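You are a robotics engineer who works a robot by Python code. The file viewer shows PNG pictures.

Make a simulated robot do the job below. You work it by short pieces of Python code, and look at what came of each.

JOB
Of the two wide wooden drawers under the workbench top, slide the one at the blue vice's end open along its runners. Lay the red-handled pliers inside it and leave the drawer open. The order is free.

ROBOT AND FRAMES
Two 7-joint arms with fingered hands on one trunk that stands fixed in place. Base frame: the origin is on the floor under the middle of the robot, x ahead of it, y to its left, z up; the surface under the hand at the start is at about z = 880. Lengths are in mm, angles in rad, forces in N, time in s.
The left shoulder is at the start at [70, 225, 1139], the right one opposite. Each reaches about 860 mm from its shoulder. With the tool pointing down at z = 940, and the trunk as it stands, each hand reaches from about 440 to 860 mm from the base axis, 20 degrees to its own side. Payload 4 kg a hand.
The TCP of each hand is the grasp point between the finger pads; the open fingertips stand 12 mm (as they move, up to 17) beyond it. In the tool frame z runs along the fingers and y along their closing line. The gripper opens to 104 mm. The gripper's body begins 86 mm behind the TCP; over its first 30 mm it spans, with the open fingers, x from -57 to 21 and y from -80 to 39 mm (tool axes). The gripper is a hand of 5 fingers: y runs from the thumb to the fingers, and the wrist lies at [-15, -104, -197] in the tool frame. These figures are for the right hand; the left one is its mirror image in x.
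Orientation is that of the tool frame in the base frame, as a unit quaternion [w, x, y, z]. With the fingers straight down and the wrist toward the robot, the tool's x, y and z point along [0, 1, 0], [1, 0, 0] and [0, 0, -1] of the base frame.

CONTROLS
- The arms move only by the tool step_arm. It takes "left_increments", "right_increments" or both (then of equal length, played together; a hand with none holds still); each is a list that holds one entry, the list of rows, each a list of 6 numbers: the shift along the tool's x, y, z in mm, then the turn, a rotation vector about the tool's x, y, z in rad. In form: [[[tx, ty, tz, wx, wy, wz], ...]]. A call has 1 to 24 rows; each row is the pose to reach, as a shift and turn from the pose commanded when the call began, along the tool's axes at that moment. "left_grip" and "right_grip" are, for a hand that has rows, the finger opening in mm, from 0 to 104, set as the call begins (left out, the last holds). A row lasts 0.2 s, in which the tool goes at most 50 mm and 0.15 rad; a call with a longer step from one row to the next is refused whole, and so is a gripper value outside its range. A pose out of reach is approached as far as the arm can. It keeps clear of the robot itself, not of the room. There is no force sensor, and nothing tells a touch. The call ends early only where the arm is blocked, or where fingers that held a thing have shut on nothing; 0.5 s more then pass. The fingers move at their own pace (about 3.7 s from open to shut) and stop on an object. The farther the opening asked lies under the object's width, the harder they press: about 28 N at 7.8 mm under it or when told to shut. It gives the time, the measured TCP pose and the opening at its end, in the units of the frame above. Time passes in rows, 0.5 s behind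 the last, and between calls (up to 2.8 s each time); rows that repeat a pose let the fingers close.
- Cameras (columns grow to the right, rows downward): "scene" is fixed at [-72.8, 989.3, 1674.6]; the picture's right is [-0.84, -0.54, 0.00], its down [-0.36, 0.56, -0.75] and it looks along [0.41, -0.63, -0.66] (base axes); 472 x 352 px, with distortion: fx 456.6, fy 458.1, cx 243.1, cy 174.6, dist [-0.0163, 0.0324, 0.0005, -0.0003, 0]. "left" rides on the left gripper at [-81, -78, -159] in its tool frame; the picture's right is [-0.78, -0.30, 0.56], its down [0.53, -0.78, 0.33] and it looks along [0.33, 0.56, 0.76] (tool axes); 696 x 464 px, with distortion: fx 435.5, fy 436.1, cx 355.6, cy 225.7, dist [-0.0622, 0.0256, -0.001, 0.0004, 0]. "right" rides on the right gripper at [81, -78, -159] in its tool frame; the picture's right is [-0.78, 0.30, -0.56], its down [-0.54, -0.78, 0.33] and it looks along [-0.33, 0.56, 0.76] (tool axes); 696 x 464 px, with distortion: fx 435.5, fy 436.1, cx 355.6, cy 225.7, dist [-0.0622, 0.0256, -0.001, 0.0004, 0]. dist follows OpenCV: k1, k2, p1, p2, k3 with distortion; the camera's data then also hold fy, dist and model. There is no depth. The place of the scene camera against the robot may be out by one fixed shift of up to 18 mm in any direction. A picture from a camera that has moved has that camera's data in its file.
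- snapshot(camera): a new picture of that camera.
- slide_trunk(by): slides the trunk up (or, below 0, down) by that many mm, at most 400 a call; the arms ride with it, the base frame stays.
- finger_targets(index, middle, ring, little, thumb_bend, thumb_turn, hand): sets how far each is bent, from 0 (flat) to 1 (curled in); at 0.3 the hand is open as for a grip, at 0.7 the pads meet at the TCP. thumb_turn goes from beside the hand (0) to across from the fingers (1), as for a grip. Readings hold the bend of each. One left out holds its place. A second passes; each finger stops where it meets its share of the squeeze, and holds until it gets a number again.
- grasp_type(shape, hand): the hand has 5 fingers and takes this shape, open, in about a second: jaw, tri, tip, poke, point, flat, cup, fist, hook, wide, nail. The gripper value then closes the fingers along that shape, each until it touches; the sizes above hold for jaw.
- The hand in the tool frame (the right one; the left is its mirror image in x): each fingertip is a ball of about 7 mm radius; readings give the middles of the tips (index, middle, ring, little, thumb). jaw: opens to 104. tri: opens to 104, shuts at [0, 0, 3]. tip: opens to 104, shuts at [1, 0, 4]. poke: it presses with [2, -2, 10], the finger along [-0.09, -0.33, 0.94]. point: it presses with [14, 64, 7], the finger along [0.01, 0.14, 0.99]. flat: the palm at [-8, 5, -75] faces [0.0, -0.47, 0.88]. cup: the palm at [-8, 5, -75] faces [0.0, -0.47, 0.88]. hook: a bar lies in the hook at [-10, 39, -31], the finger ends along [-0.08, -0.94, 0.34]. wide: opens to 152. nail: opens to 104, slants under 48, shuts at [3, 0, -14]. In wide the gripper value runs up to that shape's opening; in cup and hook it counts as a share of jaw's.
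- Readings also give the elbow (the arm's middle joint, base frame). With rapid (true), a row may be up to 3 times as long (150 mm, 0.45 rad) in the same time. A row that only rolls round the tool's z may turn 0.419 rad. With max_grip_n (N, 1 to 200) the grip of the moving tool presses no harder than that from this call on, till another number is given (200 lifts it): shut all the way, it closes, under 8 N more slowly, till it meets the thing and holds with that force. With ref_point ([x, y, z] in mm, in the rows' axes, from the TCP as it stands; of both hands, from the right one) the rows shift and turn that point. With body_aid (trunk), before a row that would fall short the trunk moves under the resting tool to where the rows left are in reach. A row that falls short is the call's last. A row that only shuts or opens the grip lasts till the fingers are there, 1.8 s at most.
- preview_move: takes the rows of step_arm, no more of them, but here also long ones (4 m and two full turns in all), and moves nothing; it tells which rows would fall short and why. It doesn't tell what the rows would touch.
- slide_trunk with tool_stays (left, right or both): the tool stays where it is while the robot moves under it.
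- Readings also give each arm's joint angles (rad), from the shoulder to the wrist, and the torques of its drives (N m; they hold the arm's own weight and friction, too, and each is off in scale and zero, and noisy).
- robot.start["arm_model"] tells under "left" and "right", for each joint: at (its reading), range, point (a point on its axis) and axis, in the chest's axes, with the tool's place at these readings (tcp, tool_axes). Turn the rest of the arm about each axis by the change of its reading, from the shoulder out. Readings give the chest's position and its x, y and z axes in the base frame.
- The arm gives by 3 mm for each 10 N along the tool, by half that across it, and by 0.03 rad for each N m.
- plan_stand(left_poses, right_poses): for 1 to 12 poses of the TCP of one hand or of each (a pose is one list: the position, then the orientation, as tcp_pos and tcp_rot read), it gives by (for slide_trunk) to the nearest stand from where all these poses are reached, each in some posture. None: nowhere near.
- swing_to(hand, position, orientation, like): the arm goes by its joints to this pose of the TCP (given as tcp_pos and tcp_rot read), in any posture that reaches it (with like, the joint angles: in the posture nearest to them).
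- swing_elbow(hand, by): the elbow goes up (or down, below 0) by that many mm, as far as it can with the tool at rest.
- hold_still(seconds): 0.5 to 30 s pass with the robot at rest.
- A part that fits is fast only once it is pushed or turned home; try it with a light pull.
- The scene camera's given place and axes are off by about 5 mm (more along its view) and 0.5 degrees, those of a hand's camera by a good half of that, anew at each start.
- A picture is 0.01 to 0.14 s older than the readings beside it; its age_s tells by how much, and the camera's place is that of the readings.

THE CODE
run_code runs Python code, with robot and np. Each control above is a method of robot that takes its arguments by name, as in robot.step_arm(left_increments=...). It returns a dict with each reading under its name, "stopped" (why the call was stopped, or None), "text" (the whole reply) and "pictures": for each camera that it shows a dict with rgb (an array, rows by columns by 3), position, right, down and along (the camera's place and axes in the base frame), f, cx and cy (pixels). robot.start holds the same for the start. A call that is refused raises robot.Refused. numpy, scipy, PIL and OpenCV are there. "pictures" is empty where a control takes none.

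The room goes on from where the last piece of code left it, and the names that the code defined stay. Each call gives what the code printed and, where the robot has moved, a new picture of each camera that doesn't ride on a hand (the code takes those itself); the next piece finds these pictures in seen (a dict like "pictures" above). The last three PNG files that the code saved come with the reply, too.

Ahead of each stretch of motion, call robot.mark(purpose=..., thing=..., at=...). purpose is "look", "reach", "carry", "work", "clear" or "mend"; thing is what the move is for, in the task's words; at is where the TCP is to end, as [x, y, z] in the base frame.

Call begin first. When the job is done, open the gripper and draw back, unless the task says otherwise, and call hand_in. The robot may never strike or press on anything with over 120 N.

Request:
begin()

```text
The code runs in /workdir/runs/start0.
time: 0.0
left_tcp_pos: [410.5, 452.4, 1084.7]
left_tcp_rot: [0.0, 0.707, 0.707, 0.001]
left_width: 103.6
left_shape: jaw
left_bend: [0.3, 0.3, 0.3, 0.3, 0.3, 0.97]
left_fingertips: [[-6.0, 57.9, 1.9], [10.7, 58.9, 4.1], [27.9, 60.1, 0.4], [42.4, 56.6, -18.9], [0.0, -59.1, 2.1]]
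left_joint angles: [0.251, 1.251, 0.522, 2.049, 1.354, -1.799, 0.311]
left_joint torques: [5.21, 12.52, 6.15, 0.55, -0.04, 0.87, -0.08]
left_elbow: [109.3, 541.2, 1052.8]
right_tcp_pos: [610.1, 31.1, 1114.9]
right_tcp_rot: [0.001, 0.708, 0.707, 0.001]
right_width: 103.7
right_shape: jaw
right_bend: [0.3, 0.3, 0.3, 0.3, 0.3, 0.97]
right_fingertips: [[5.6, 57.9, 3.0], [-11.3, 58.8, 3.8], [-28.3, 59.3, 0.0], [-43.0, 56.8, -18.8], [0.0, -59.0, 1.9]]
right_joint angles: [1.515, 0.016, -0.897, 1.339, 0.686, -1.883, 0.92]
right_joint torques: [17.76, 2.76, 5.08, 1.24, -0.75, 0.41, -0.15]
right_elbow: [398.8, -213.3, 1131.7]
trunk travel left (down, up): [-634.0, 306.0]
chest position: [-0.8, 0.3, 1139.1]
chest axes: [[1.0, 0.0, -0.0002], [0.0, 1.0, -0.0002], [0.0002, 0.0002, 1.0]]
at 0 s; pictures: scene
```

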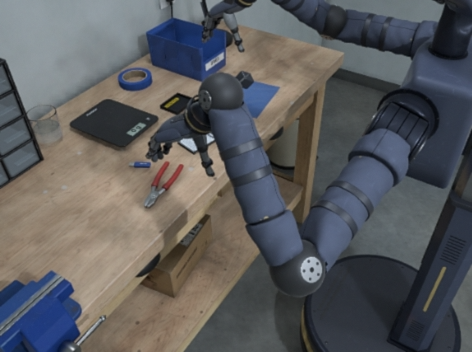

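```python
from PIL import Image
import cv2, json
print(robot.start.keys())
print(robot.start['text'])
print(robot.start['arm_model'])
P={}
for c in ['scene','left','right']:
    r=robot.snapshot(camera=c)
    p=r['pictures'][c]; P[c]=p
    print(c,{k:v for k,v in p.items() if k!='rgb'})
    im=Image.fromarray(p['rgb']); s=3 if c=='scene' else 2
    im.resize((im.width*s,im.height*s),Image.LANCZOS).save(f'{c}.png')
```

```text
dict_keys(['stopped', 'text', 'time', 'left_tcp_pos', 'left_tcp_rot', 'left_width', 'left_shape', 'left_bend', 'left_fingertips', 'left_joint angles', 'left_joint torques', 'left_elbow', 'right_tcp_pos', 'right_tcp_rot', 'right_width', 'right_shape', 'right_bend', 'right_fingertips', 'right_joint angles', 'right_joint torques', 'right_elbow', 'trunk travel left (down, up)', 'chest position', 'chest axes', 'pictures', 'arm_model'])
time: 0.0
left_tcp_pos: [410.5, 452.4, 1084.7]
left_tcp_rot: [0.0, 0.707, 0.707, 0.001]
left_width: 103.6
left_shape: jaw
left_bend: [0.3, 0.3, 0.3, 0.3, 0.3, 0.97]
left_fingertips: [[-6.0, 57.9, 1.9], [10.7, 58.9, 4.1], [27.9, 60.1, 0.4], [42.4, 56.6, -18.9], [0.0, -59.1, 2.1]]
left_joint angles: [0.251, 1.251, 0.522, 2.049, 1.354, -1.799, 0.311]
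left_joint torques: [5.21, 12.52, 6.15, 0.55, -0.04, 0.87, -0.08]
left_elbow: [109.3, 541.2, 1052.8]
right_tcp_pos: [610.1, 31.1, 1114.9]
right_tcp_rot: [0.001, 0.708, 0.707, 0.001]
right_width: 103.7
right_shape: jaw
right_bend: [0.3, 0.3, 0.3, 0.3, 0.3, 0.97]
right_fingertips: [[5.6, 57.9, 3.0], [-11.3, 58.8, 3.8], [-28.3, 59.3, 0.0], [-43.0, 56.8, -18.8], [0.0, -59.0, 1.9]]
right_joint angles: [1.515, 0.016, -0.897, 1.339, 0.686, -1.883, 0.92]
right_joint torques: [17.76, 2.76, 5.08, 1.24, -0.75, 0.41, -0.15]
right_elbow: [398.8, -213.3, 1131.7]
trunk travel left (down, up): [-634.0, 306.0]
chest position: [-0.8, 0.3, 1139.1]
chest axes: [[1.0, 0.0, -0.0002], [0.0, 1.0, -0.0002], [0.0002, 0.0002, 1.0]]
{'left': {'at': [0.2522, 1.25158, 0.52255, 2.04902, 1.35455, -1.79961, 0.31067], 'range': [[-1.15192, 2.96706], [-0.40143, 2.56563], [-2.56563, 2.56563], [0.03491, 2.51327], [-2.86234, 2.86234], [-2.00713, 2.00713], [-3.00197, 3.00197]], 'point': [[69.8, 154.7, 0.1], [69.8, 224.7, 0.1], [77.6, 318.8, -29.9], [110.1, 541.2, -86.6], [178.0, 530.0, -12.4], [305.3, 467.2, 143.4], [338.4, 467.2, 99.5]], 'axis': [[0.0, -1.0, -0.0002], [0.9683, -0.0001, 0.2496], [-0.0784, -0.9495, 0.3037], [0.6887, -0.2718, -0.6721], [-0.6039, 0.298, -0.7393], [-0.2442, -0.9521, -0.1843], [-0.602, -0.0002, 0.7985]], 'slides': [False, False, False, False, False, False, False], 'tcp': [409.8, 452.2, -53.8], 'tool_axes': [[0.0, 1.0, 0.0002], [1.0, 0.0, 0.0002], [0.0002, 0.0002, -1.0]]}, 'right': {'at': [1.51442, 0.01553, -0.89675, 1.33832, 0.68644, -1.88304, 0.91909], 'range': [[-1.15192, 2.96706], [-0.40143, 2.56563], [-2.56563, 2.56563], [0.03491, 2.51327], [-2.86234, 2.86234], [-2.00713, 2.00713], [-3.00197, 3.00197]], 'point': [[69.8, -155.3, 0.0], [69.8, -225.3, 0.0], [168.6, -226.8, -5.5],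 [400.2, -214.7, -6.0], [446.8, -143.6, 48.8], [504.9, 15.9, 173.8], [538.0, 15.9, 129.9]], 'axis': [[0.0, -1.0, -0.0002], [-0.0561, 0.0002, -0.9984], [0.9983, -0.0155, -0.0561], [0.0342, -0.6242, 0.7805], [0.2759, 0.7565, 0.5929], [0.6352, -0.6065, 0.4783], [0.6018, 0.0005, -0.7987]], 'slides': [False, False, False, False, False, False, False], 'tcp': [609.3, 31.0, -23.4], 'tool_axes': [[-0.0004, 1.0, 0.0003], [1.0, 0.0004, 0.0], [0.0, 0.0003, -1.0]]}}
scene {'position': array([ -72.8,  989.3, 1674.6]), 'right': array([-0.8413, -0.5405,  0.    ]), 'down': array([-0.358 ,  0.5572, -0.7493]), 'along': array([ 0.405 , -0.6304, -0.6623]), 'f': 456.6, 'cx': 243.1, 'cy': 174.6, 'fy': 458.1, 'dist': array([-0.0163,  0.0324,  0.0005, -0.0003,  0.    ]), 'model': 'radial', 'age_s': 0.041}
left {'position': array([ 331.8,  371.5, 1243.4]), 'right': array([-0.2971, -0.7764, -0.5558]), 'down': array([-0.7763,  0.5353, -0.3329]), 'along': array([ 0.556 ,  0.3326, -0.7618]), 'f': 435.5, 'cx': 355.6, 'cy': 225.7, 'fy': 436.1, 'dist': array([-0.0622,  0.0256, -0.001 ,  0.0004,  0.    ]), 'model': 'radial', 'age_s': 0.031}
right {'position': array([ 530.9,  112.7, 1274.7]), 'right': array([ 0.2966, -0.776 ,  0.5567]), 'down': array([-0.7773, -0.5348, -0.3314]), 'along': array([ 0.5548, -0.3344, -0.7618]), 'f': 435.5, 'cx': 355.6, 'cy': 225.7, 'fy': 436.1, 'dist': array([-0.0622,  0.0256, -0.001 ,  0.0004,  0.    ]), 'model': 'radial', 'age_s': 0.026}
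at 0 s; pictures: scene.png, left.png, right.png
```

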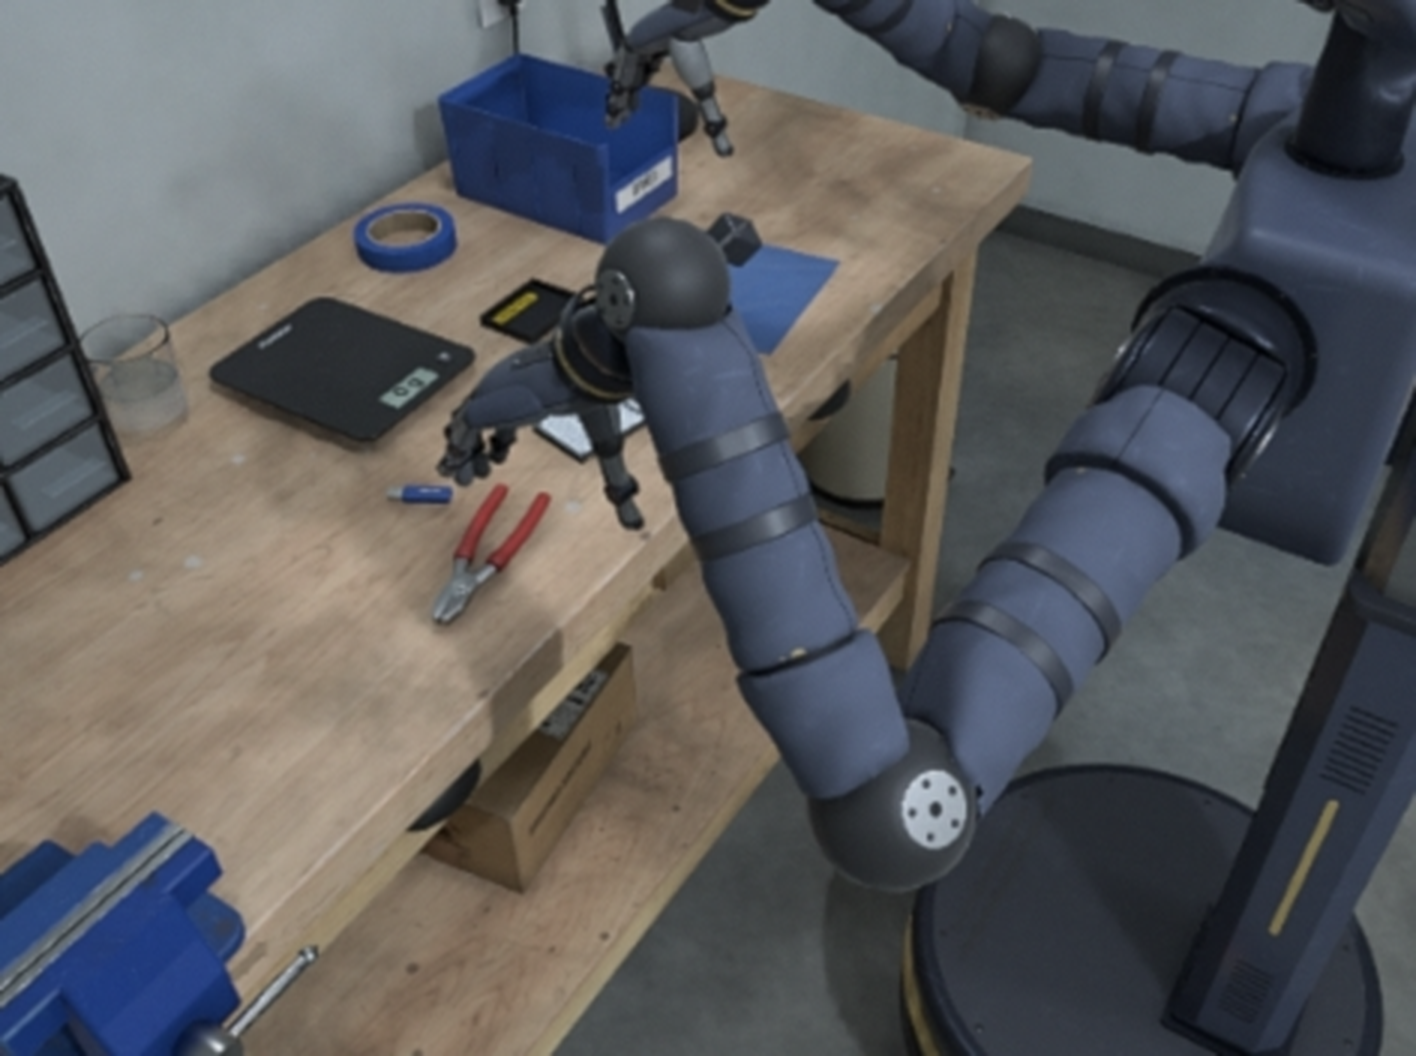

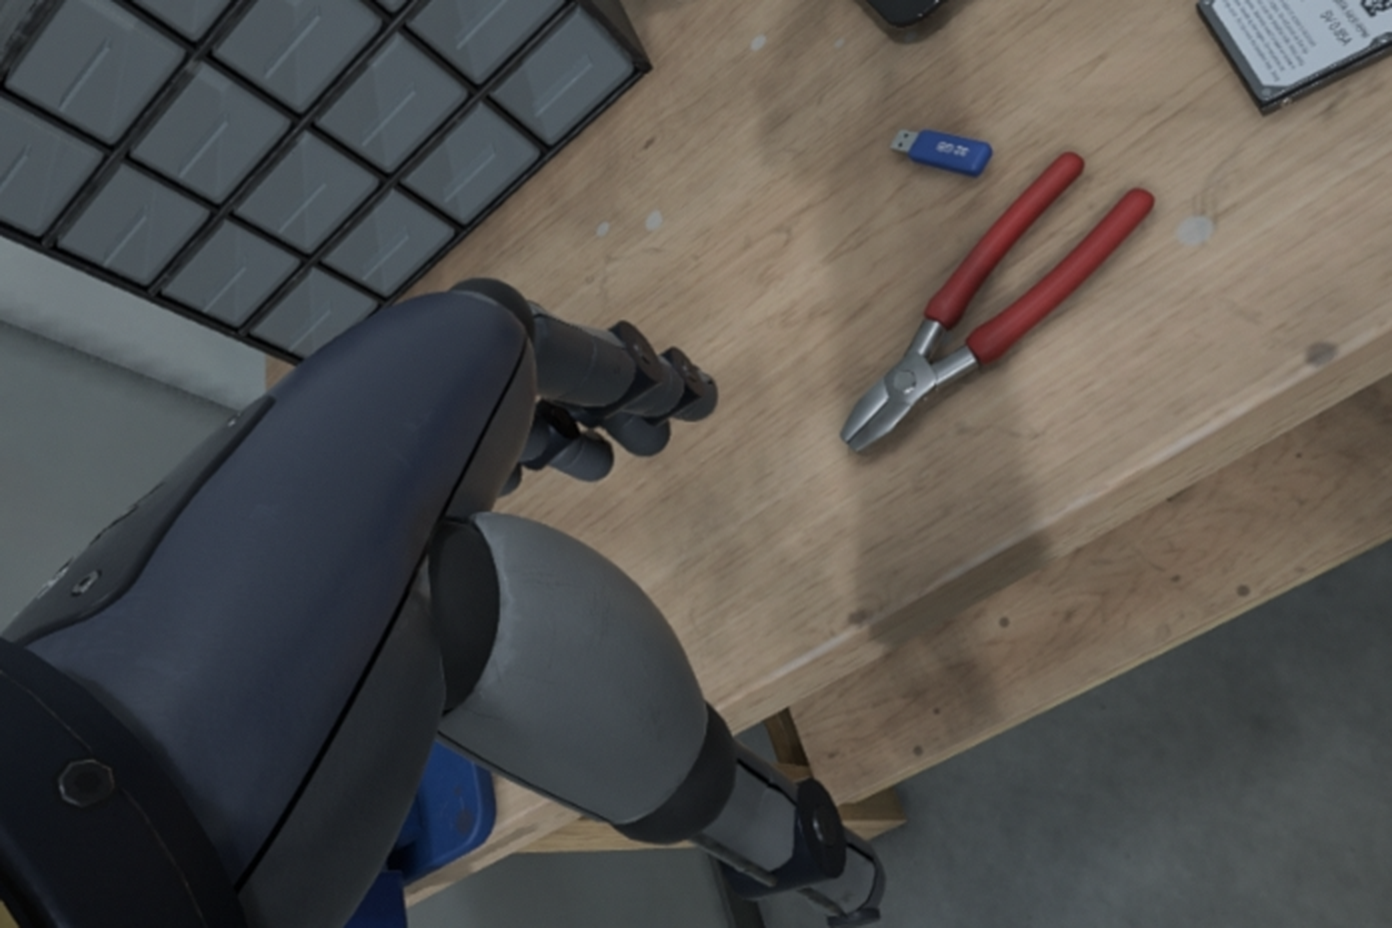

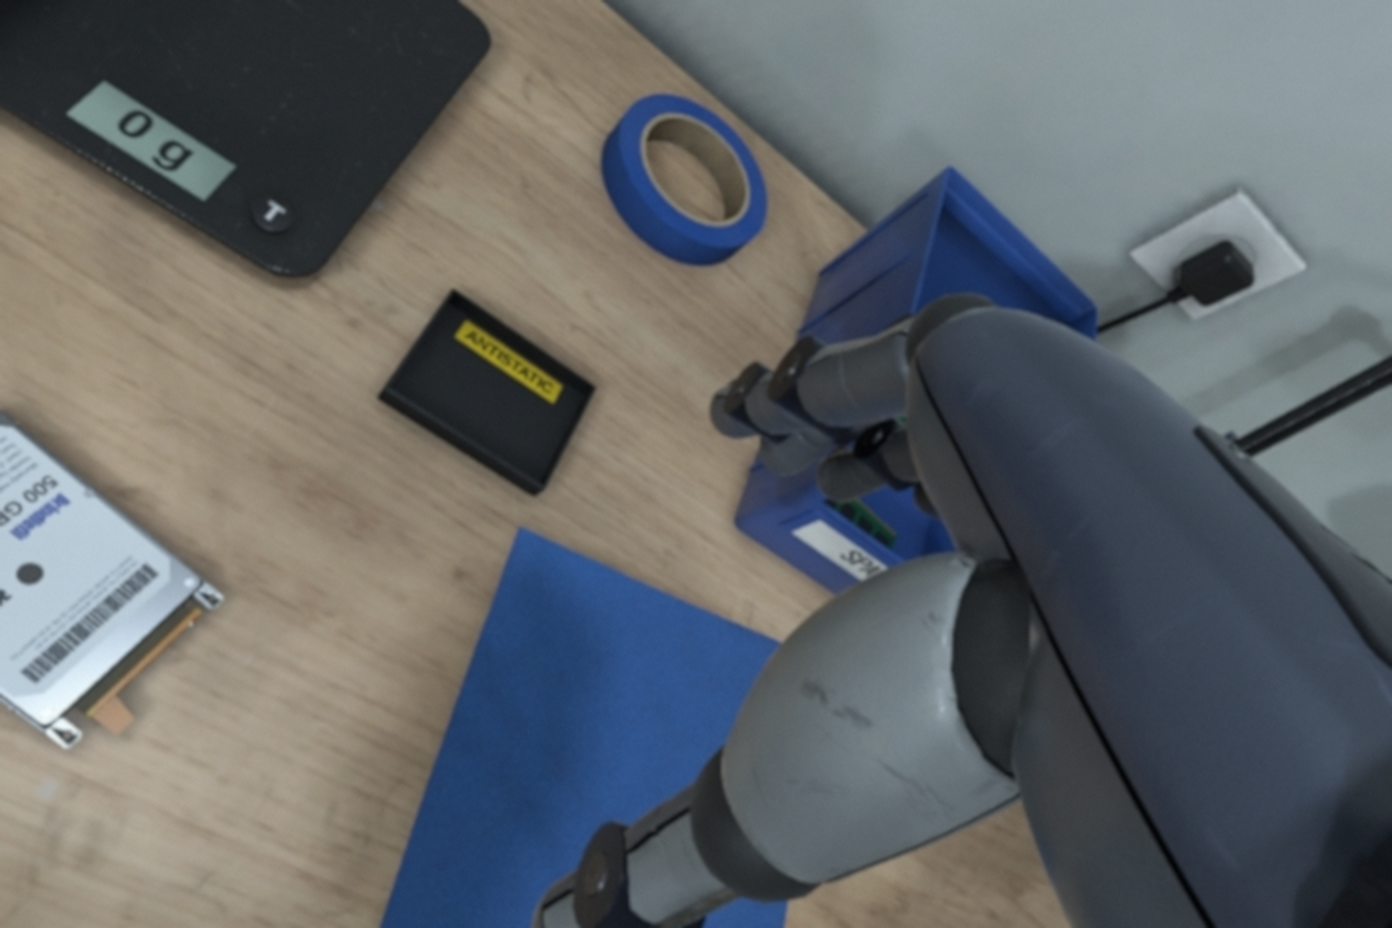

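```python
from scipy.spatial.transform import Rotation as Rot
def ray(p,u,v):
    K=np.array([[p['f'],0,p['cx']],[0,p['fy'],p['cy']],[0,0,1]])
    x=cv2.undistortPoints(np.array([[[u,v]]],float),K,np.array(p['dist']))[0,0]
    d=x[0]*p['right']+x[1]*p['down']+p['along']
    return np.array(p['position']),d/np.linalg.norm(d)
def onplane(p,u,v,val,ax=2):
    o,d=ray(p,u,v); return o+d*(val-o[ax])/d[ax]
def proj(p,X):
    X=np.atleast_2d(X).astype(float)-p['position']
    c=np.stack([X@p['right'],X@p['down'],X@p['along']],1)
    K=np.array([[p['f'],0,p['cx']],[0,p['fy'],p['cy']],[0,0,1]])
    return cv2.projectPoints(c,np.zeros(3),np.zeros(3),K,np.array(p['dist']))[0][:,0]
def tri(*obs):
    A=np.zeros((3,3));b=np.zeros(3);rs=[]
    for p,u,v in obs:
        o,d=ray(p,u,v);M=np.eye(3)-np.outer(d,d);A+=M;b+=M@o;rs.append((o,M))
    X=np.linalg.solve(A,b)
    return X,[round(float(np.linalg.norm(M@(X-o))),1) for o,M in rs]
def crop(p,box,s,name,gain=1.0):
    im=Image.fromarray(np.clip(255*(p['rgb']/255.)**(1/gain),0,255).astype(np.uint8)).crop(box)
    im.resize((im.width*s,im.height*s),Image.BICUBIC).save(name)
np.set_printoptions(precision=3,suppress=True,linewidth=150)
def S(u,v,s): return ((u+.5)/s-.5,(v+.5)/s-.5)
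sc,L,R=P['scene'],P['left'],P['right']
for n,a,b in [('tip',(440,620),(850,443)),('h1',(502,488),(1073,160)),('h2',(545,496),(1143,197)),('usb',(392,494),(897,140)),('spot',(574,506),(1195,230)),('spot2',(193,562),(654,220)),('spot3',(238,458),(758,42)),('cab',(130,478),(650,68)),('hd',(583,461),(1265,112))]:
    print(n,tri((sc,*S(*a,3)),(L,*S(*b,2))), onplane(sc,*S(*a,3),880),onplane(L,*S(*b,2),880))
print('edge top (scene)')
for a in [(1030,160),(660,530),(480,712),(300,880)]: print(onplane(sc,*S(*a,3),880))
print('edge top (left)')
for a in [(1390,335),(1040,522),(730,700),(430,885)]: print(onplane(L,*S(*a,2),880))
crop(sc,(90,190,240,340),8,'a.png',1.4)
crop(sc,(230,40,360,200),7,'b.png',1.4)
```

```text
tip (array([550.913, 458.234, 880.39 ]), [2.1, 2.1]) [548.643 458.397 880.   ] [553.534 458.918 880.   ]
h1 (array([618.987, 298.308, 876.045]), [1.4, 1.4]) [613.709 302.338 880.   ] [617.67  299.056 880.   ]
h2 (array([578.192, 286.828, 876.643]), [1.1, 1.1]) [574.022 290.104 880.   ] [577.278 287.668 880.   ]
usb (array([698.084, 358.685, 877.936]), [3.2, 3.2]) [691.623 362.288 880.   ] [700.586 358.518 880.   ]
spot (array([551.772, 279.217, 871.462]), [1.2, 1.2]) [543.715 286.947 880.   ] [548.027 281.489 880.   ]
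spot2 (array([786.77 , 512.675, 870.151]), [2.9, 2.9]) [772.112 520.1   880.   ] [779.195 509.44  880.   ]
spot3 (array([861.334, 393.24 , 871.61 ]), [2.4, 2.4]) [848.051 401.327 880.   ] [853.378 392.4   880.   ]
cab (array([921.461, 468.381, 873.317]), [2.8, 2.8]) [908.827 474.826 880.   ] [915.954 466.607 880.   ]
hd (array([580.074, 227.775, 875.936]), [0.9, 0.9]) [575.677 231.876 880.   ] [578.338 229.377 880.   ]
edge top (scene)
[ 469.167 -550.381  880.   ]
[460.994 271.851 880.   ]
[457.364 515.626 880.   ]
[462.685 695.799 880.   ]
edge top (left)
[464.567 257.815 880.   ]
[469.873 400.904 880.   ]
[468.844 567.837 880.   ]
[458.398 790.177 880.   ]
at 0 s; pictures: a.png, b.png
```

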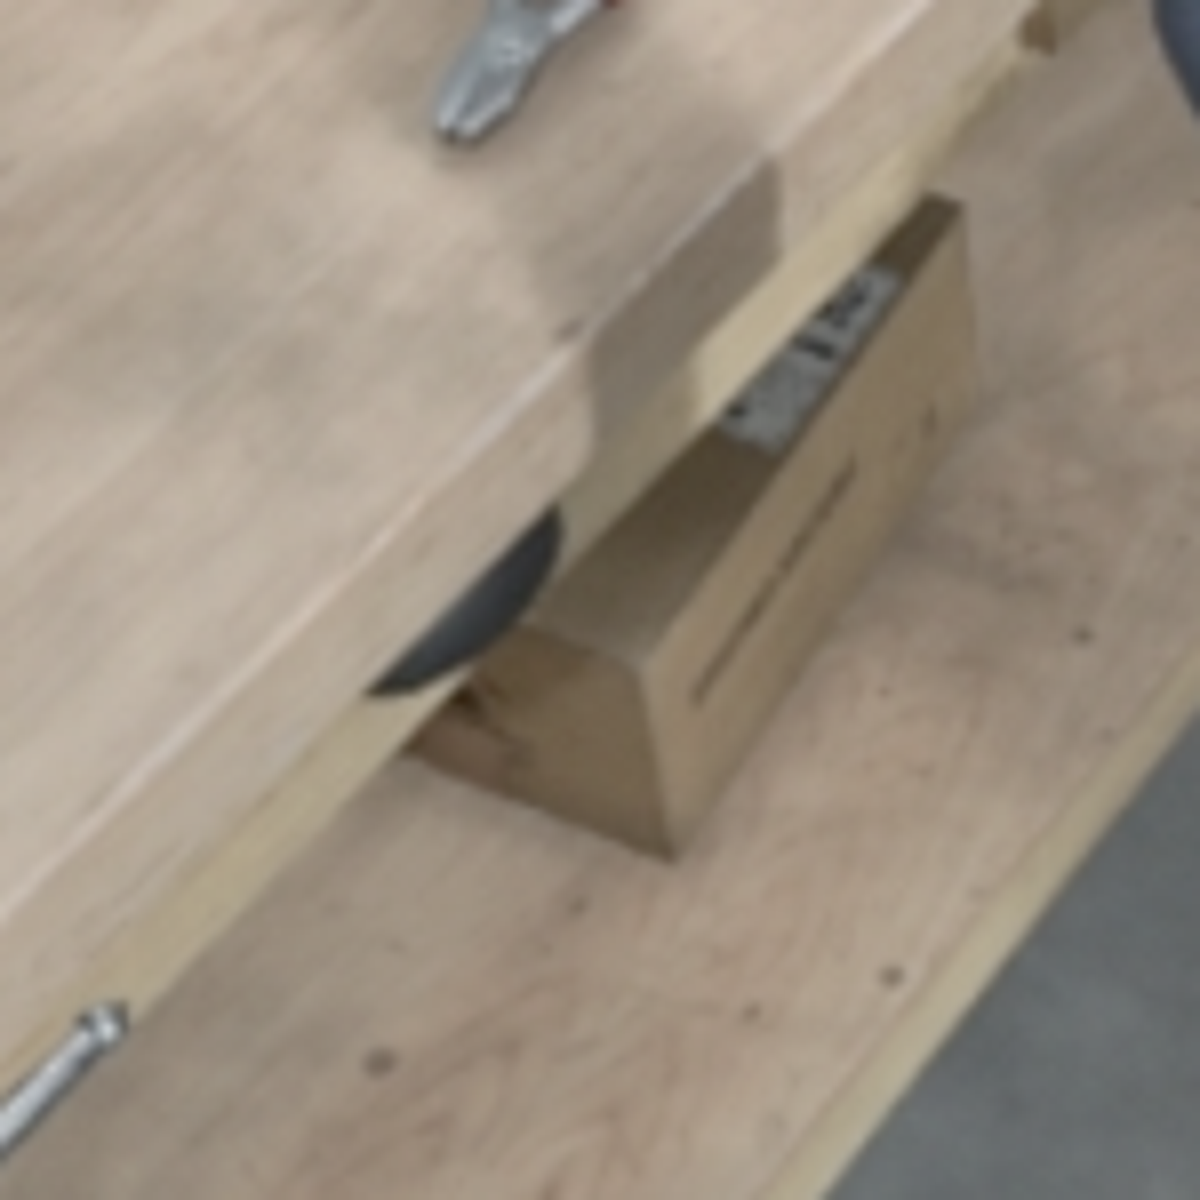

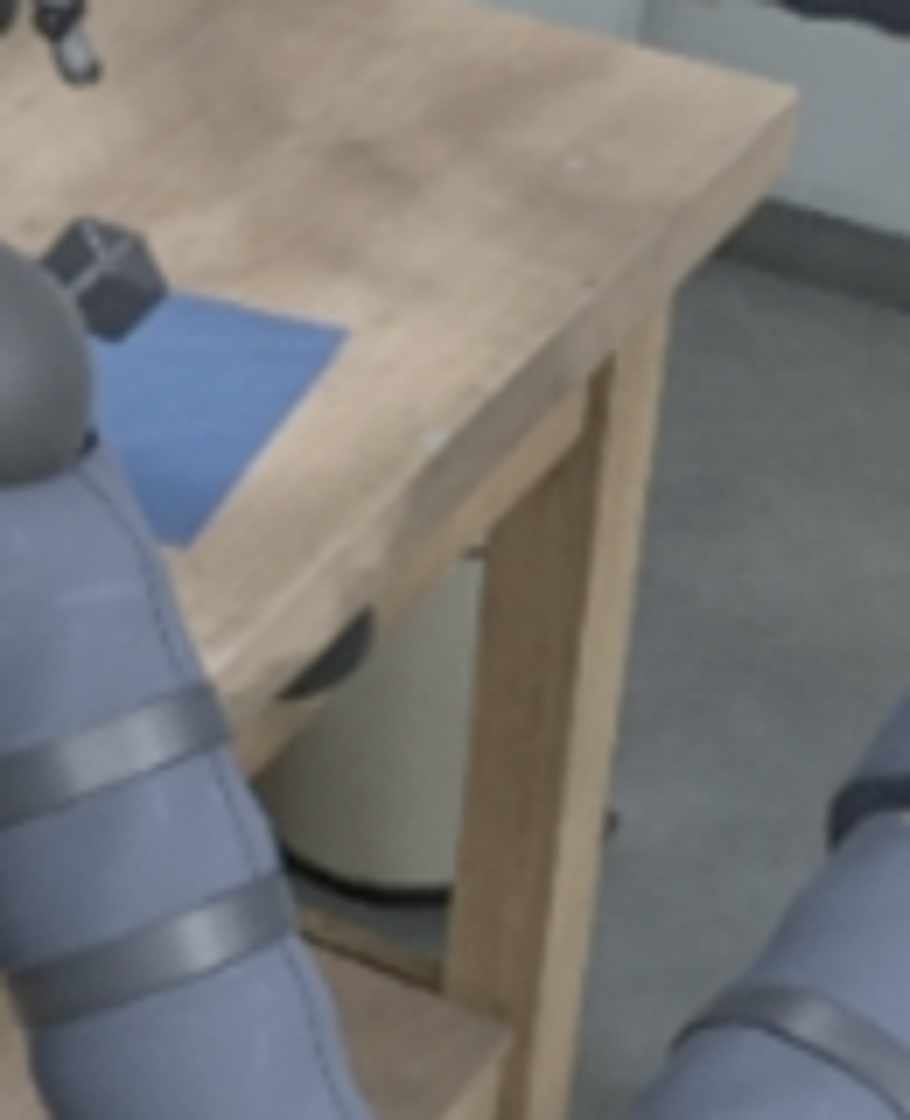

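```python
def C(u,v,box,s): return (box[0]+(u+.5)/s-.5, box[1]+(v+.5)/s-.5)
ba=(90,190);bb=(230,40)
print('top edge',[onplane(sc,*C(*a,ba,8),875) for a in [(920,5),(570,345),(380,535),(20,900)]])
print('under edge',[onplane(sc,*C(*a,ba,8),464,0) for a in [(1030,10),(700,350),(555,505),(365,692)]])
for x in (480,495,510,525):
    print(x,'handle ends',[onplane(sc,*C(*a,ba,8),x,0) for a in [(558,505),(367,693),(505,635)]],'front bottom',[onplane(sc,*C(*a,ba,8),x,0) for a in [(1025,60),(720,420),(400,750),(130,1020)]])
    print('   other',[onplane(sc,*C(*a,bb,7),x,0) for a in [(372,605),(275,697),(580,435),(612,352),(670,295)]])
print('vice bar end',[onplane(sc,*S(310,955,3),z) for z in (850,880,910,940)])
AM=robot.start['arm_model']['left']
def fk(q,chest=np.array([0,0,1139.1]),full=False):
    Rm=np.eye(3);t=np.zeros(3);pts=[]
    for i in range(7):
        p=np.array(AM['point'][i]);a=np.array(AM['axis'][i]);a=a/np.linalg.norm(a)
        pts.append(Rm@p+t+chest)
        Ri=Rot.from_rotvec(a*(q[i]-AM['at'][i])).as_matrix()
        t=t+Rm@(p-Ri@p);Rm=Rm@Ri
    T=Rm@np.array(AM['tcp'])+t+chest;Rt=Rm@np.array(AM['tool_axes']).T
    return (T,Rt,pts) if full else (T,Rt)
def q2R(q): return Rot.from_quat([q[1],q[2],q[3],q[0]]).as_matrix()
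def R2q(Rm):
    x=Rot.from_matrix(Rm).as_quat();return [float(x[3]),float(x[0]),float(x[1]),float(x[2])]
from scipy.optimize import least_squares
lo,hi=np.array(AM['range']).T
def ik(p,Rm,q0,chest=np.array([0,0,1139.1]),w=1.0):
    def f(q):
        T,Rt=fk(q,chest);return np.r_[T-p,300*Rot.from_matrix(Rt@Rm.T).as_rotvec(),w*(q-q0)]
    s=least_squares(f,np.clip(q0,lo+1e-3,hi-1e-3),bounds=(lo,hi));return s.x,np.linalg.norm(s.fun[:6])
st=robot.start
q0=np.array(st['left_joint angles']);p0=np.array(st['left_tcp_pos']);R0=q2R(st['left_tcp_rot'])
def Rup(a):
    a=np.radians(a);return np.array([[0,-1,0],[np.sin(a),0,-np.cos(a)],[np.cos(a),0,np.sin(a)]]).T
R1=Rup(20);p1=np.array([340,500,770.])
rv=Rot.from_matrix(R0.T@R1).as_rotvec();print(rv)
for sg in (1,-1):
    r_=rv if sg==1 else rv*(1-2*np.pi/np.linalg.norm(rv))
    q=q0.copy();print(r_)
    for s in np.linspace(0,1,21)[1:]:
        q,e=ik(p0+s*(p1-p0),R0@Rot.from_rotvec(r_*s).as_matrix(),q)
        if round(s*20)%4==0: print(round(s,2),q,round(e,1),fk(q,full=True)[2][3])
# fingertip check in scene
for h in ('left','right'):
    X=np.array(st[h+'_tcp_pos'])+np.array(st[h+'_fingertips'])@q2R(st[h+'_tcp_rot']).T
    print(h,(proj(sc,X)+.5)*3,(proj(P[h],X)+.5)*2)
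```

```text
top edge [array([466.426, 331.499, 875.   ]), array([467.   , 501.225, 875.   ]), array([465.991, 582.405, 875.   ]), array([463.247, 717.409, 875.   ])]
under edge [array([464.   , 276.829, 830.409]), array([464.   , 452.542, 827.948]), array([464.   , 520.69 , 824.842]), array([464.   , 601.479, 827.034])]
480 handle ends [array([480.  , 505.56, 798.3 ]), array([480.   , 589.341, 800.624]), array([480.   , 535.798, 767.91 ])] front bottom [array([480.   , 259.905, 784.762]), array([480.   , 432.121, 764.586]), array([480.   , 583.125, 765.454]), array([480.   , 691.87 , 769.209])]
   other [array([ 480.   , -111.098,  803.855]), array([480.   , -20.949, 807.493]), array([ 480.   , -336.35 ,  776.366]), array([ 480.   , -365.895,  810.678]), array([ 480.   , -436.544,  809.683])]
495 handle ends [array([495.   , 492.433, 774.522]), array([495.   , 578.489, 776.909]), array([495.   , 523.493, 743.307])] front bottom [array([495.   , 240.114, 760.617]), array([495.   , 417.002, 739.893]), array([495.   , 572.103, 740.785]), array([495.   , 683.799, 744.642])]
   other [array([ 495.   , -140.957,  780.228]), array([495.   , -48.362, 783.964]), array([ 495.   , -372.321,  751.992]), array([ 495.   , -402.667,  787.236]), array([ 495.   , -475.234,  786.214])]
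510 handle ends [array([510.   , 479.307, 750.743]), array([510.   , 567.636, 753.194]), array([510.   , 511.187, 718.705])] front bottom [array([510.   , 220.322, 736.471]), array([510.   , 401.883, 715.2  ]), array([510.   , 561.082, 716.116]), array([510.   , 675.729, 720.074])]
   other [array([ 510.   , -170.815,  756.601]), array([510.   , -75.774, 760.435]), array([ 510.   , -408.292,  727.619]), array([ 510.   , -439.44 ,  763.794]), array([ 510.   , -513.924,  762.745])]
525 handle ends [array([525.   , 466.181, 726.965]), array([525.   , 556.783, 729.479]), array([525.   , 498.881, 694.102])] front bottom [array([525.   , 200.53 , 712.326]), array([525.   , 386.764, 690.507]), array([525.   , 550.06 , 691.446]), array([525.   , 667.658, 695.507])]
   other [array([ 525.   , -200.674,  732.973]), array([ 525.   , -103.187,  736.907]), array([ 525.   , -444.263,  703.246]), array([ 525.   , -476.213,  740.352]), array([ 525.   , -552.613,  739.276])]
vice bar end [array([433.906, 722.991, 850.   ]), array([415.472, 732.68 , 880.   ]), array([397.037, 742.369, 910.   ]), array([378.603, 752.057, 940.   ])]
[-0.001  2.571  1.803]
[-0.001  2.571  1.803]
0.2 [-0.026  1.112  0.619  2.31   1.043 -1.753 -0.201] 0.0 [  82.656  525.722 1003.062]
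0.4 [-0.447  0.904  0.668  2.513  0.626 -1.46  -0.757] 0.7 [ -0.11  491.66  957.105]
0.6 [-0.876  0.708  0.564  2.482  0.135 -0.846 -1.204] 0.0 [-106.586  447.447  970.124]
0.8 [-0.99   0.57   0.454  2.194 -0.33  -0.228 -1.505] 0.0 [-148.697  410.083  974.253]
1.0 [-0.855  0.448  0.492  1.799 -0.631  0.343 -1.913] 0.0 [-139.978  376.25   933.431]
[ 0.001 -2.573 -1.804]
0.2 [ 0.089  0.882  0.821  2.018  1.284 -1.873  0.569] 0.0 [101.137 488.751 942.71 ]
0.4 [-0.005  0.552  1.035  1.976  1.259 -1.834  0.805] 0.0 [ 78.788 412.466 867.214]
0.6 [-0.036  0.25   1.2    1.916  1.25  -1.745  1.037] 0.0 [ 65.795 324.617 824.059]
0.8 [-0.013 -0.007  1.344  1.851  1.237 -1.629  1.299] 0.0 [ 70.106 241.828 809.019]
1.0 [ 0.054 -0.208  1.477  1.799  1.197 -1.492  1.622] 0.0 [ 89.461 175.994 812.774]
left [[498.294 449.136]
 [481.854 463.821]
 [463.307 472.358]
 [449.133 463.224]
 [629.572 514.072]] [[675.059 403.511]
 [630.872 438.715]
 [573.695 465.052]
 [485.228 481.47 ]
 [823.347 889.054]]
right [[614.389 121.677]
 [624.375 115.557]
 [634.374 104.986]
 [644.791  80.939]
 [722.943 149.716]] [[747.624 405.993]
 [795.08  439.723]
 [851.045 467.547]
 [938.975 482.263]
 [601.784 884.663]]
at 0 s; pictures: none, as the robot has not moved
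```

```python
cur={'p':p0.copy(),'R':R0.copy()}
def rows_of(poses):
    out=[];prev=np.zeros(3)
    for p,Rm in poses:
        t=cur['R'].T@(np.array(p)-cur['p']);w=Rot.from_matrix(cur['R'].T@Rm).as_rotvec()
        n=np.linalg.norm(w)
        if n>1e-6:
            w2=w*(1-2*np.pi/n)
            if np.linalg.norm(w2-prev)<np.linalg.norm(w-prev): w=w2
        prev=w;out.append([float(x) for x in np.r_[t,w]])
    return out
def steps(poses):
    ps=[(cur['p'],cur['R'])]+list(poses)
    return np.array([[np.linalg.norm(np.array(b[0])-a[0]),Rot.from_matrix(a[1].T@b[1]).magnitude()] for a,b in zip(ps,ps[1:])])
def preview(poses):
    r=robot.preview_move(left_increments=[rows_of(poses)]);print(steps(poses).max(0),r['text']);return r
def show(r):
    print('stopped',r['stopped'],'t',r['time'])
    for k in ('tcp_pos','tcp_rot','width','shape','bend','fingertips','joint angles','joint torques','elbow'): print(' ',k,r['left_'+k])
    print('  chest',r['chest position'])
def tips(r): return np.array(r['left_tcp_pos'])+np.array(r['left_fingertips'])@q2R(r['left_tcp_rot']).T
def go(poses,**kw):
    global last
    r=robot.step_arm(left_increments=[rows_of(poses)],**kw);last=r
    if r['stopped'] is None: cur['p'],cur['R']=np.array(poses[-1][0],float),poses[-1][1]
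    else:
        cur['p'],cur['R']=np.array(r['left_tcp_pos']),q2R(r['left_tcp_rot']);print(r['text'])
    show(r);print('  err',np.array(r['left_tcp_pos'])-poses[-1][0],Rot.from_matrix(q2R(r['left_tcp_rot'])@poses[-1][1].T).as_rotvec());return r
def bez(pts,s):
    pts=[np.array(p,float) for p in pts]
    while len(pts)>1: pts=[a*(1-s)+b*s for a,b in zip(pts,pts[1:])]
    return pts[0]
def ease(n,ramp=2):
    v=np.array([min(1,(i+1)/(ramp+1),(n-i)/(ramp+1)) for i in range(n)]);return np.cumsum(v)/v.sum()
p1=np.array([370,540,770.])
paths={}
for sg in (1,-1):
    r_=rv if sg==1 else rv*(1-2*np.pi/np.linalg.norm(rv))
    poses=[(bez([p0,[370,500,950],[320,540,790],p1],s),R0@Rot.from_rotvec(r_*s).as_matrix()) for s in ease(24,2)]
    paths[sg]=poses
    r=preview(poses);print({k:v for k,v in r.items() if k!='text'})
    q=q0.copy()
    for i,(p,Rm) in enumerate(poses):
        q,e=ik(p,Rm,q)
        if i%4==3: print(i,q,round(e,1),fk(q,full=True)[2][3],fk(q,full=True)[2][5])
    for x in (430,490,400,320,250):
        q,e=ik(np.array([x,540,790.]),R1,q);print(x,q,round(e,1),fk(q,full=True)[2][3])
    sub=poses[1::2]+[(np.array([x,540,790.]),R1) for x in (430,500,400,320,250)]
    preview(sub)
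```

```text
[20.63   0.143] every row is in reach
left fingertips at the last pose, as now bent (base frame): [[392.0, 546.0, 717.0], [393.0, 529.0, 716.0], [390.0, 512.0, 714.0], [371.0, 497.0, 710.0], [351.0, 540.0, 826.0]]
{'stopped': None, 'every row is in reach': '', 'left fingertips at the last pose, as now bent (base frame)': [[392.0, 546.0, 717.0], [393.0, 529.0, 716.0], [390.0, 512.0, 714.0], [371.0, 497.0, 710.0], [351.0, 540.0, 826.0]], 'pictures': {}}
3 [ 0.018  1.094  0.664  2.227  1.117 -1.797 -0.107] 0.0 [ 88.129 523.551 998.967] [ 287.231  442.631 1223.221]
7 [-0.379  0.842  0.768  2.424  0.77  -1.538 -0.698] 0.0 [  5.704 480.158 939.333] [ 248.219  417.057 1122.867]
11 [-0.763  0.616  0.689  2.423  0.426 -0.96  -1.217] 0.0 [-100.088  425.929  939.3  ] [ 201.975  412.474 1010.41 ]
15 [-0.939  0.555  0.539  2.195  0.098 -0.364 -1.558] 0.0 [-141.987  407.344  962.84 ] [161.99  435.374 905.466]
19 [-0.895  0.568  0.461  1.882 -0.192  0.084 -1.838] 0.0 [-132.26   409.779  954.18 ] [142.616 482.033 828.873]
23 [-0.805  0.621  0.44   1.671 -0.366  0.331 -2.057] 0.0 [-107.572  423.66   943.576] [148.949 524.981 800.712]
430 [-0.694  0.752  0.347  1.671 -0.342  0.198 -1.994] 0.0 [-66.802 455.213 945.506]
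490 [-0.484  0.838  0.183  1.572 -0.333  0.131 -1.959] 0.0 [-14.219 472.49  937.078]
400 [-0.781  0.701  0.415  1.707 -0.347  0.243 -2.011] 0.0 [-91.077 443.834 951.015]
320 [-0.97   0.556  0.553  1.761 -0.348  0.394 -2.065] 0.0 [-147.109  407.961  969.843]
250 [-1.092  0.435  0.637  1.757 -0.336  0.557 -2.117] 0.0 [-184.057  374.485  989.406]
[100.      0.285] every row is in reach
left fingertips at the last pose, as now bent (base frame): [[272.0, 546.0, 737.0], [273.0, 529.0, 736.0], [270.0, 512.0, 734.0], [251.0, 497.0, 730.0], [231.0, 540.0, 847.0]]
[20.63   0.143] every row is in reach
left fingertips at the last pose, as now bent (base frame): [[392.0, 546.0, 717.0], [393.0, 529.0, 716.0], [390.0, 512.0, 714.0], [371.0, 497.0, 710.0], [351.0, 540.0, 826.0]]
{'stopped': None, 'every row is in reach': '', 'left fingertips at the last pose, as now bent (base frame)': [[392.0, 546.0, 717.0], [393.0, 529.0, 716.0], [390.0, 512.0, 714.0], [371.0, 497.0, 710.0], [351.0, 540.0, 826.0]], 'pictures': {}}
3 [ 0.096  0.948  0.792  2.017  1.275 -1.879  0.424] 0.0 [101.235 501.109 960.529] [ 280.134  526.97  1213.127]
7 [-0.017  0.635  1.027  1.92   1.243 -1.856  0.564] 0.0 [ 75.79  434.233 883.518] [ 233.826  587.843 1102.396]
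11 [-0.048  0.395  1.189  1.776  1.244 -1.786  0.726] 0.0 [ 63.157 368.818 841.712] [184.842 615.477 986.041]
15 [-0.021  0.211  1.317  1.645  1.244 -1.698  0.957] 0.0 [ 68.16  312.833 820.542] [147.555 606.141 884.932]
19 [ 0.05   0.045  1.42   1.609  1.208 -1.588  1.292] 0.0 [ 89.21  259.3   810.964] [135.475 566.348 818.71 ]
23 [ 0.139 -0.086  1.475  1.671  1.124 -1.491  1.624] 0.0 [117.524 216.161 812.149] [148.944 524.966 800.696]
430 [ 0.237 -0.075  1.387  1.671  1.013 -1.427  1.688] 0.0 [151.021 219.811 818.743]
490 [ 0.331 -0.052  1.311  1.572  0.922 -1.332  1.685] 0.0 [182.291 226.784 828.306]
400 [ 0.191 -0.082  1.429  1.707  1.062 -1.473  1.686] 0.0 [135.416 217.47  815.232]
320 [ 0.069 -0.091  1.55   1.761  1.202 -1.587  1.671] 0.0 [ 93.261 214.607 809.563]
250 [-0.037 -0.088  1.66   1.757  1.327 -1.681  1.644] 0.0 [ 56.003 215.758 808.985]
[100.      0.286] every row is in reach
left fingertips at the last pose, as now bent (base frame): [[272.0, 546.0, 737.0], [273.0, 529.0, 736.0], [270.0, 512.0, 734.0], [251.0, 497.0, 730.0], [231.0, 540.0, 847.0]]
at 0 s; pictures: scene
```

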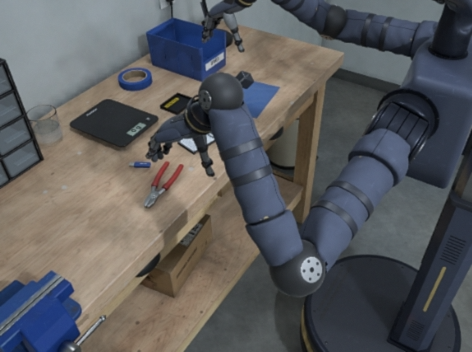

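```python
robot.mark(purpose='reach',thing="pull of the drawer at the blue vice's end",at=[370,540,770])
r=robot.grasp_type(shape='hook',hand='left');show(r)
r=go(paths[1])
print(tips(r))
def snap(c,name,s=2,gain=1.0):
    p=robot.snapshot(camera=c)['pictures'][c]
    crop(p,(0,0,p['rgb'].shape[1],p['rgb'].shape[0]),s,name,gain);return p
L1=snap('left','l.png',2,1.2);S1=snap('scene','s.png',3,1.2)
print({k:v for k,v in L1.items() if k!='rgb'})
```

```text
stopped None t 1.6
  tcp_pos [410.4, 452.4, 1084.7]
  tcp_rot [0.0, 0.707, 0.707, 0.001]
  width 40.0
  shape hook
  bend [0.58, 0.51, 0.54, 0.63, 0.75, 0.14]
  fingertips [[-8.1, 34.3, -16.3], [10.7, 37.3, -9.7], [28.1, 33.9, -12.8], [46.7, 23.0, -27.6], [-49.0, 49.0, -41.3]]
  joint angles [0.251, 1.251, 0.524, 2.049, 1.354, -1.799, 0.311]
  joint torques [4.89, 11.91, 5.64, 0.15, -0.07, 0.98, -0.12]
  elbow [109.3, 541.2, 1052.8]
  chest [-0.9, 0.3, 1139.1]
stopped None t 6.9
  tcp_pos [369.1, 539.9, 771.3]
  tcp_rot [0.578, -0.407, 0.407, -0.578]
  width 39.6
  shape hook
  bend [0.59, 0.52, 0.58, 0.68, 0.75, 0.13]
  fingertips [[-7.3, 32.6, -16.3], [11.1, 37.6, -11.1], [28.0, 31.2, -14.7], [46.1, 20.5, -30.4], [-49.0, 49.0, -41.3]]
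  joint angles [-0.815, 0.628, 0.438, 1.677, -0.346, 0.321, -2.07]
  joint torques [-2.94, 7.05, 5.94, 3.88, 0.5, 0.8, -0.22]
  elbow [-109.3, 424.9, 947.4]
  chest [-0.9, 0.3, 1139.4]
  err [-0.9 -0.1  1.3] [-0.     0.005  0.   ]
[[364.742 547.2   735.114]
 [371.323 528.8   732.159]
 [365.776 511.9   736.971]
 [347.388 493.8   741.753]
 [346.732 588.9   711.247]]
{'position': array([192.1, 620.4, 789.1]), 'right': array([0.423, 0.778, 0.466]), 'down': array([ 0.052, -0.534,  0.844]), 'along': array([ 0.905, -0.333, -0.266]), 'f': 435.5, 'cx': 355.6, 'cy': 225.7, 'fy': 436.1, 'dist': array([-0.062,  0.026, -0.001,  0.   ,  0.   ]), 'model': 'radial', 'age_s': 0.017}
at 7 s; pictures: scene, l.png, s.png
```

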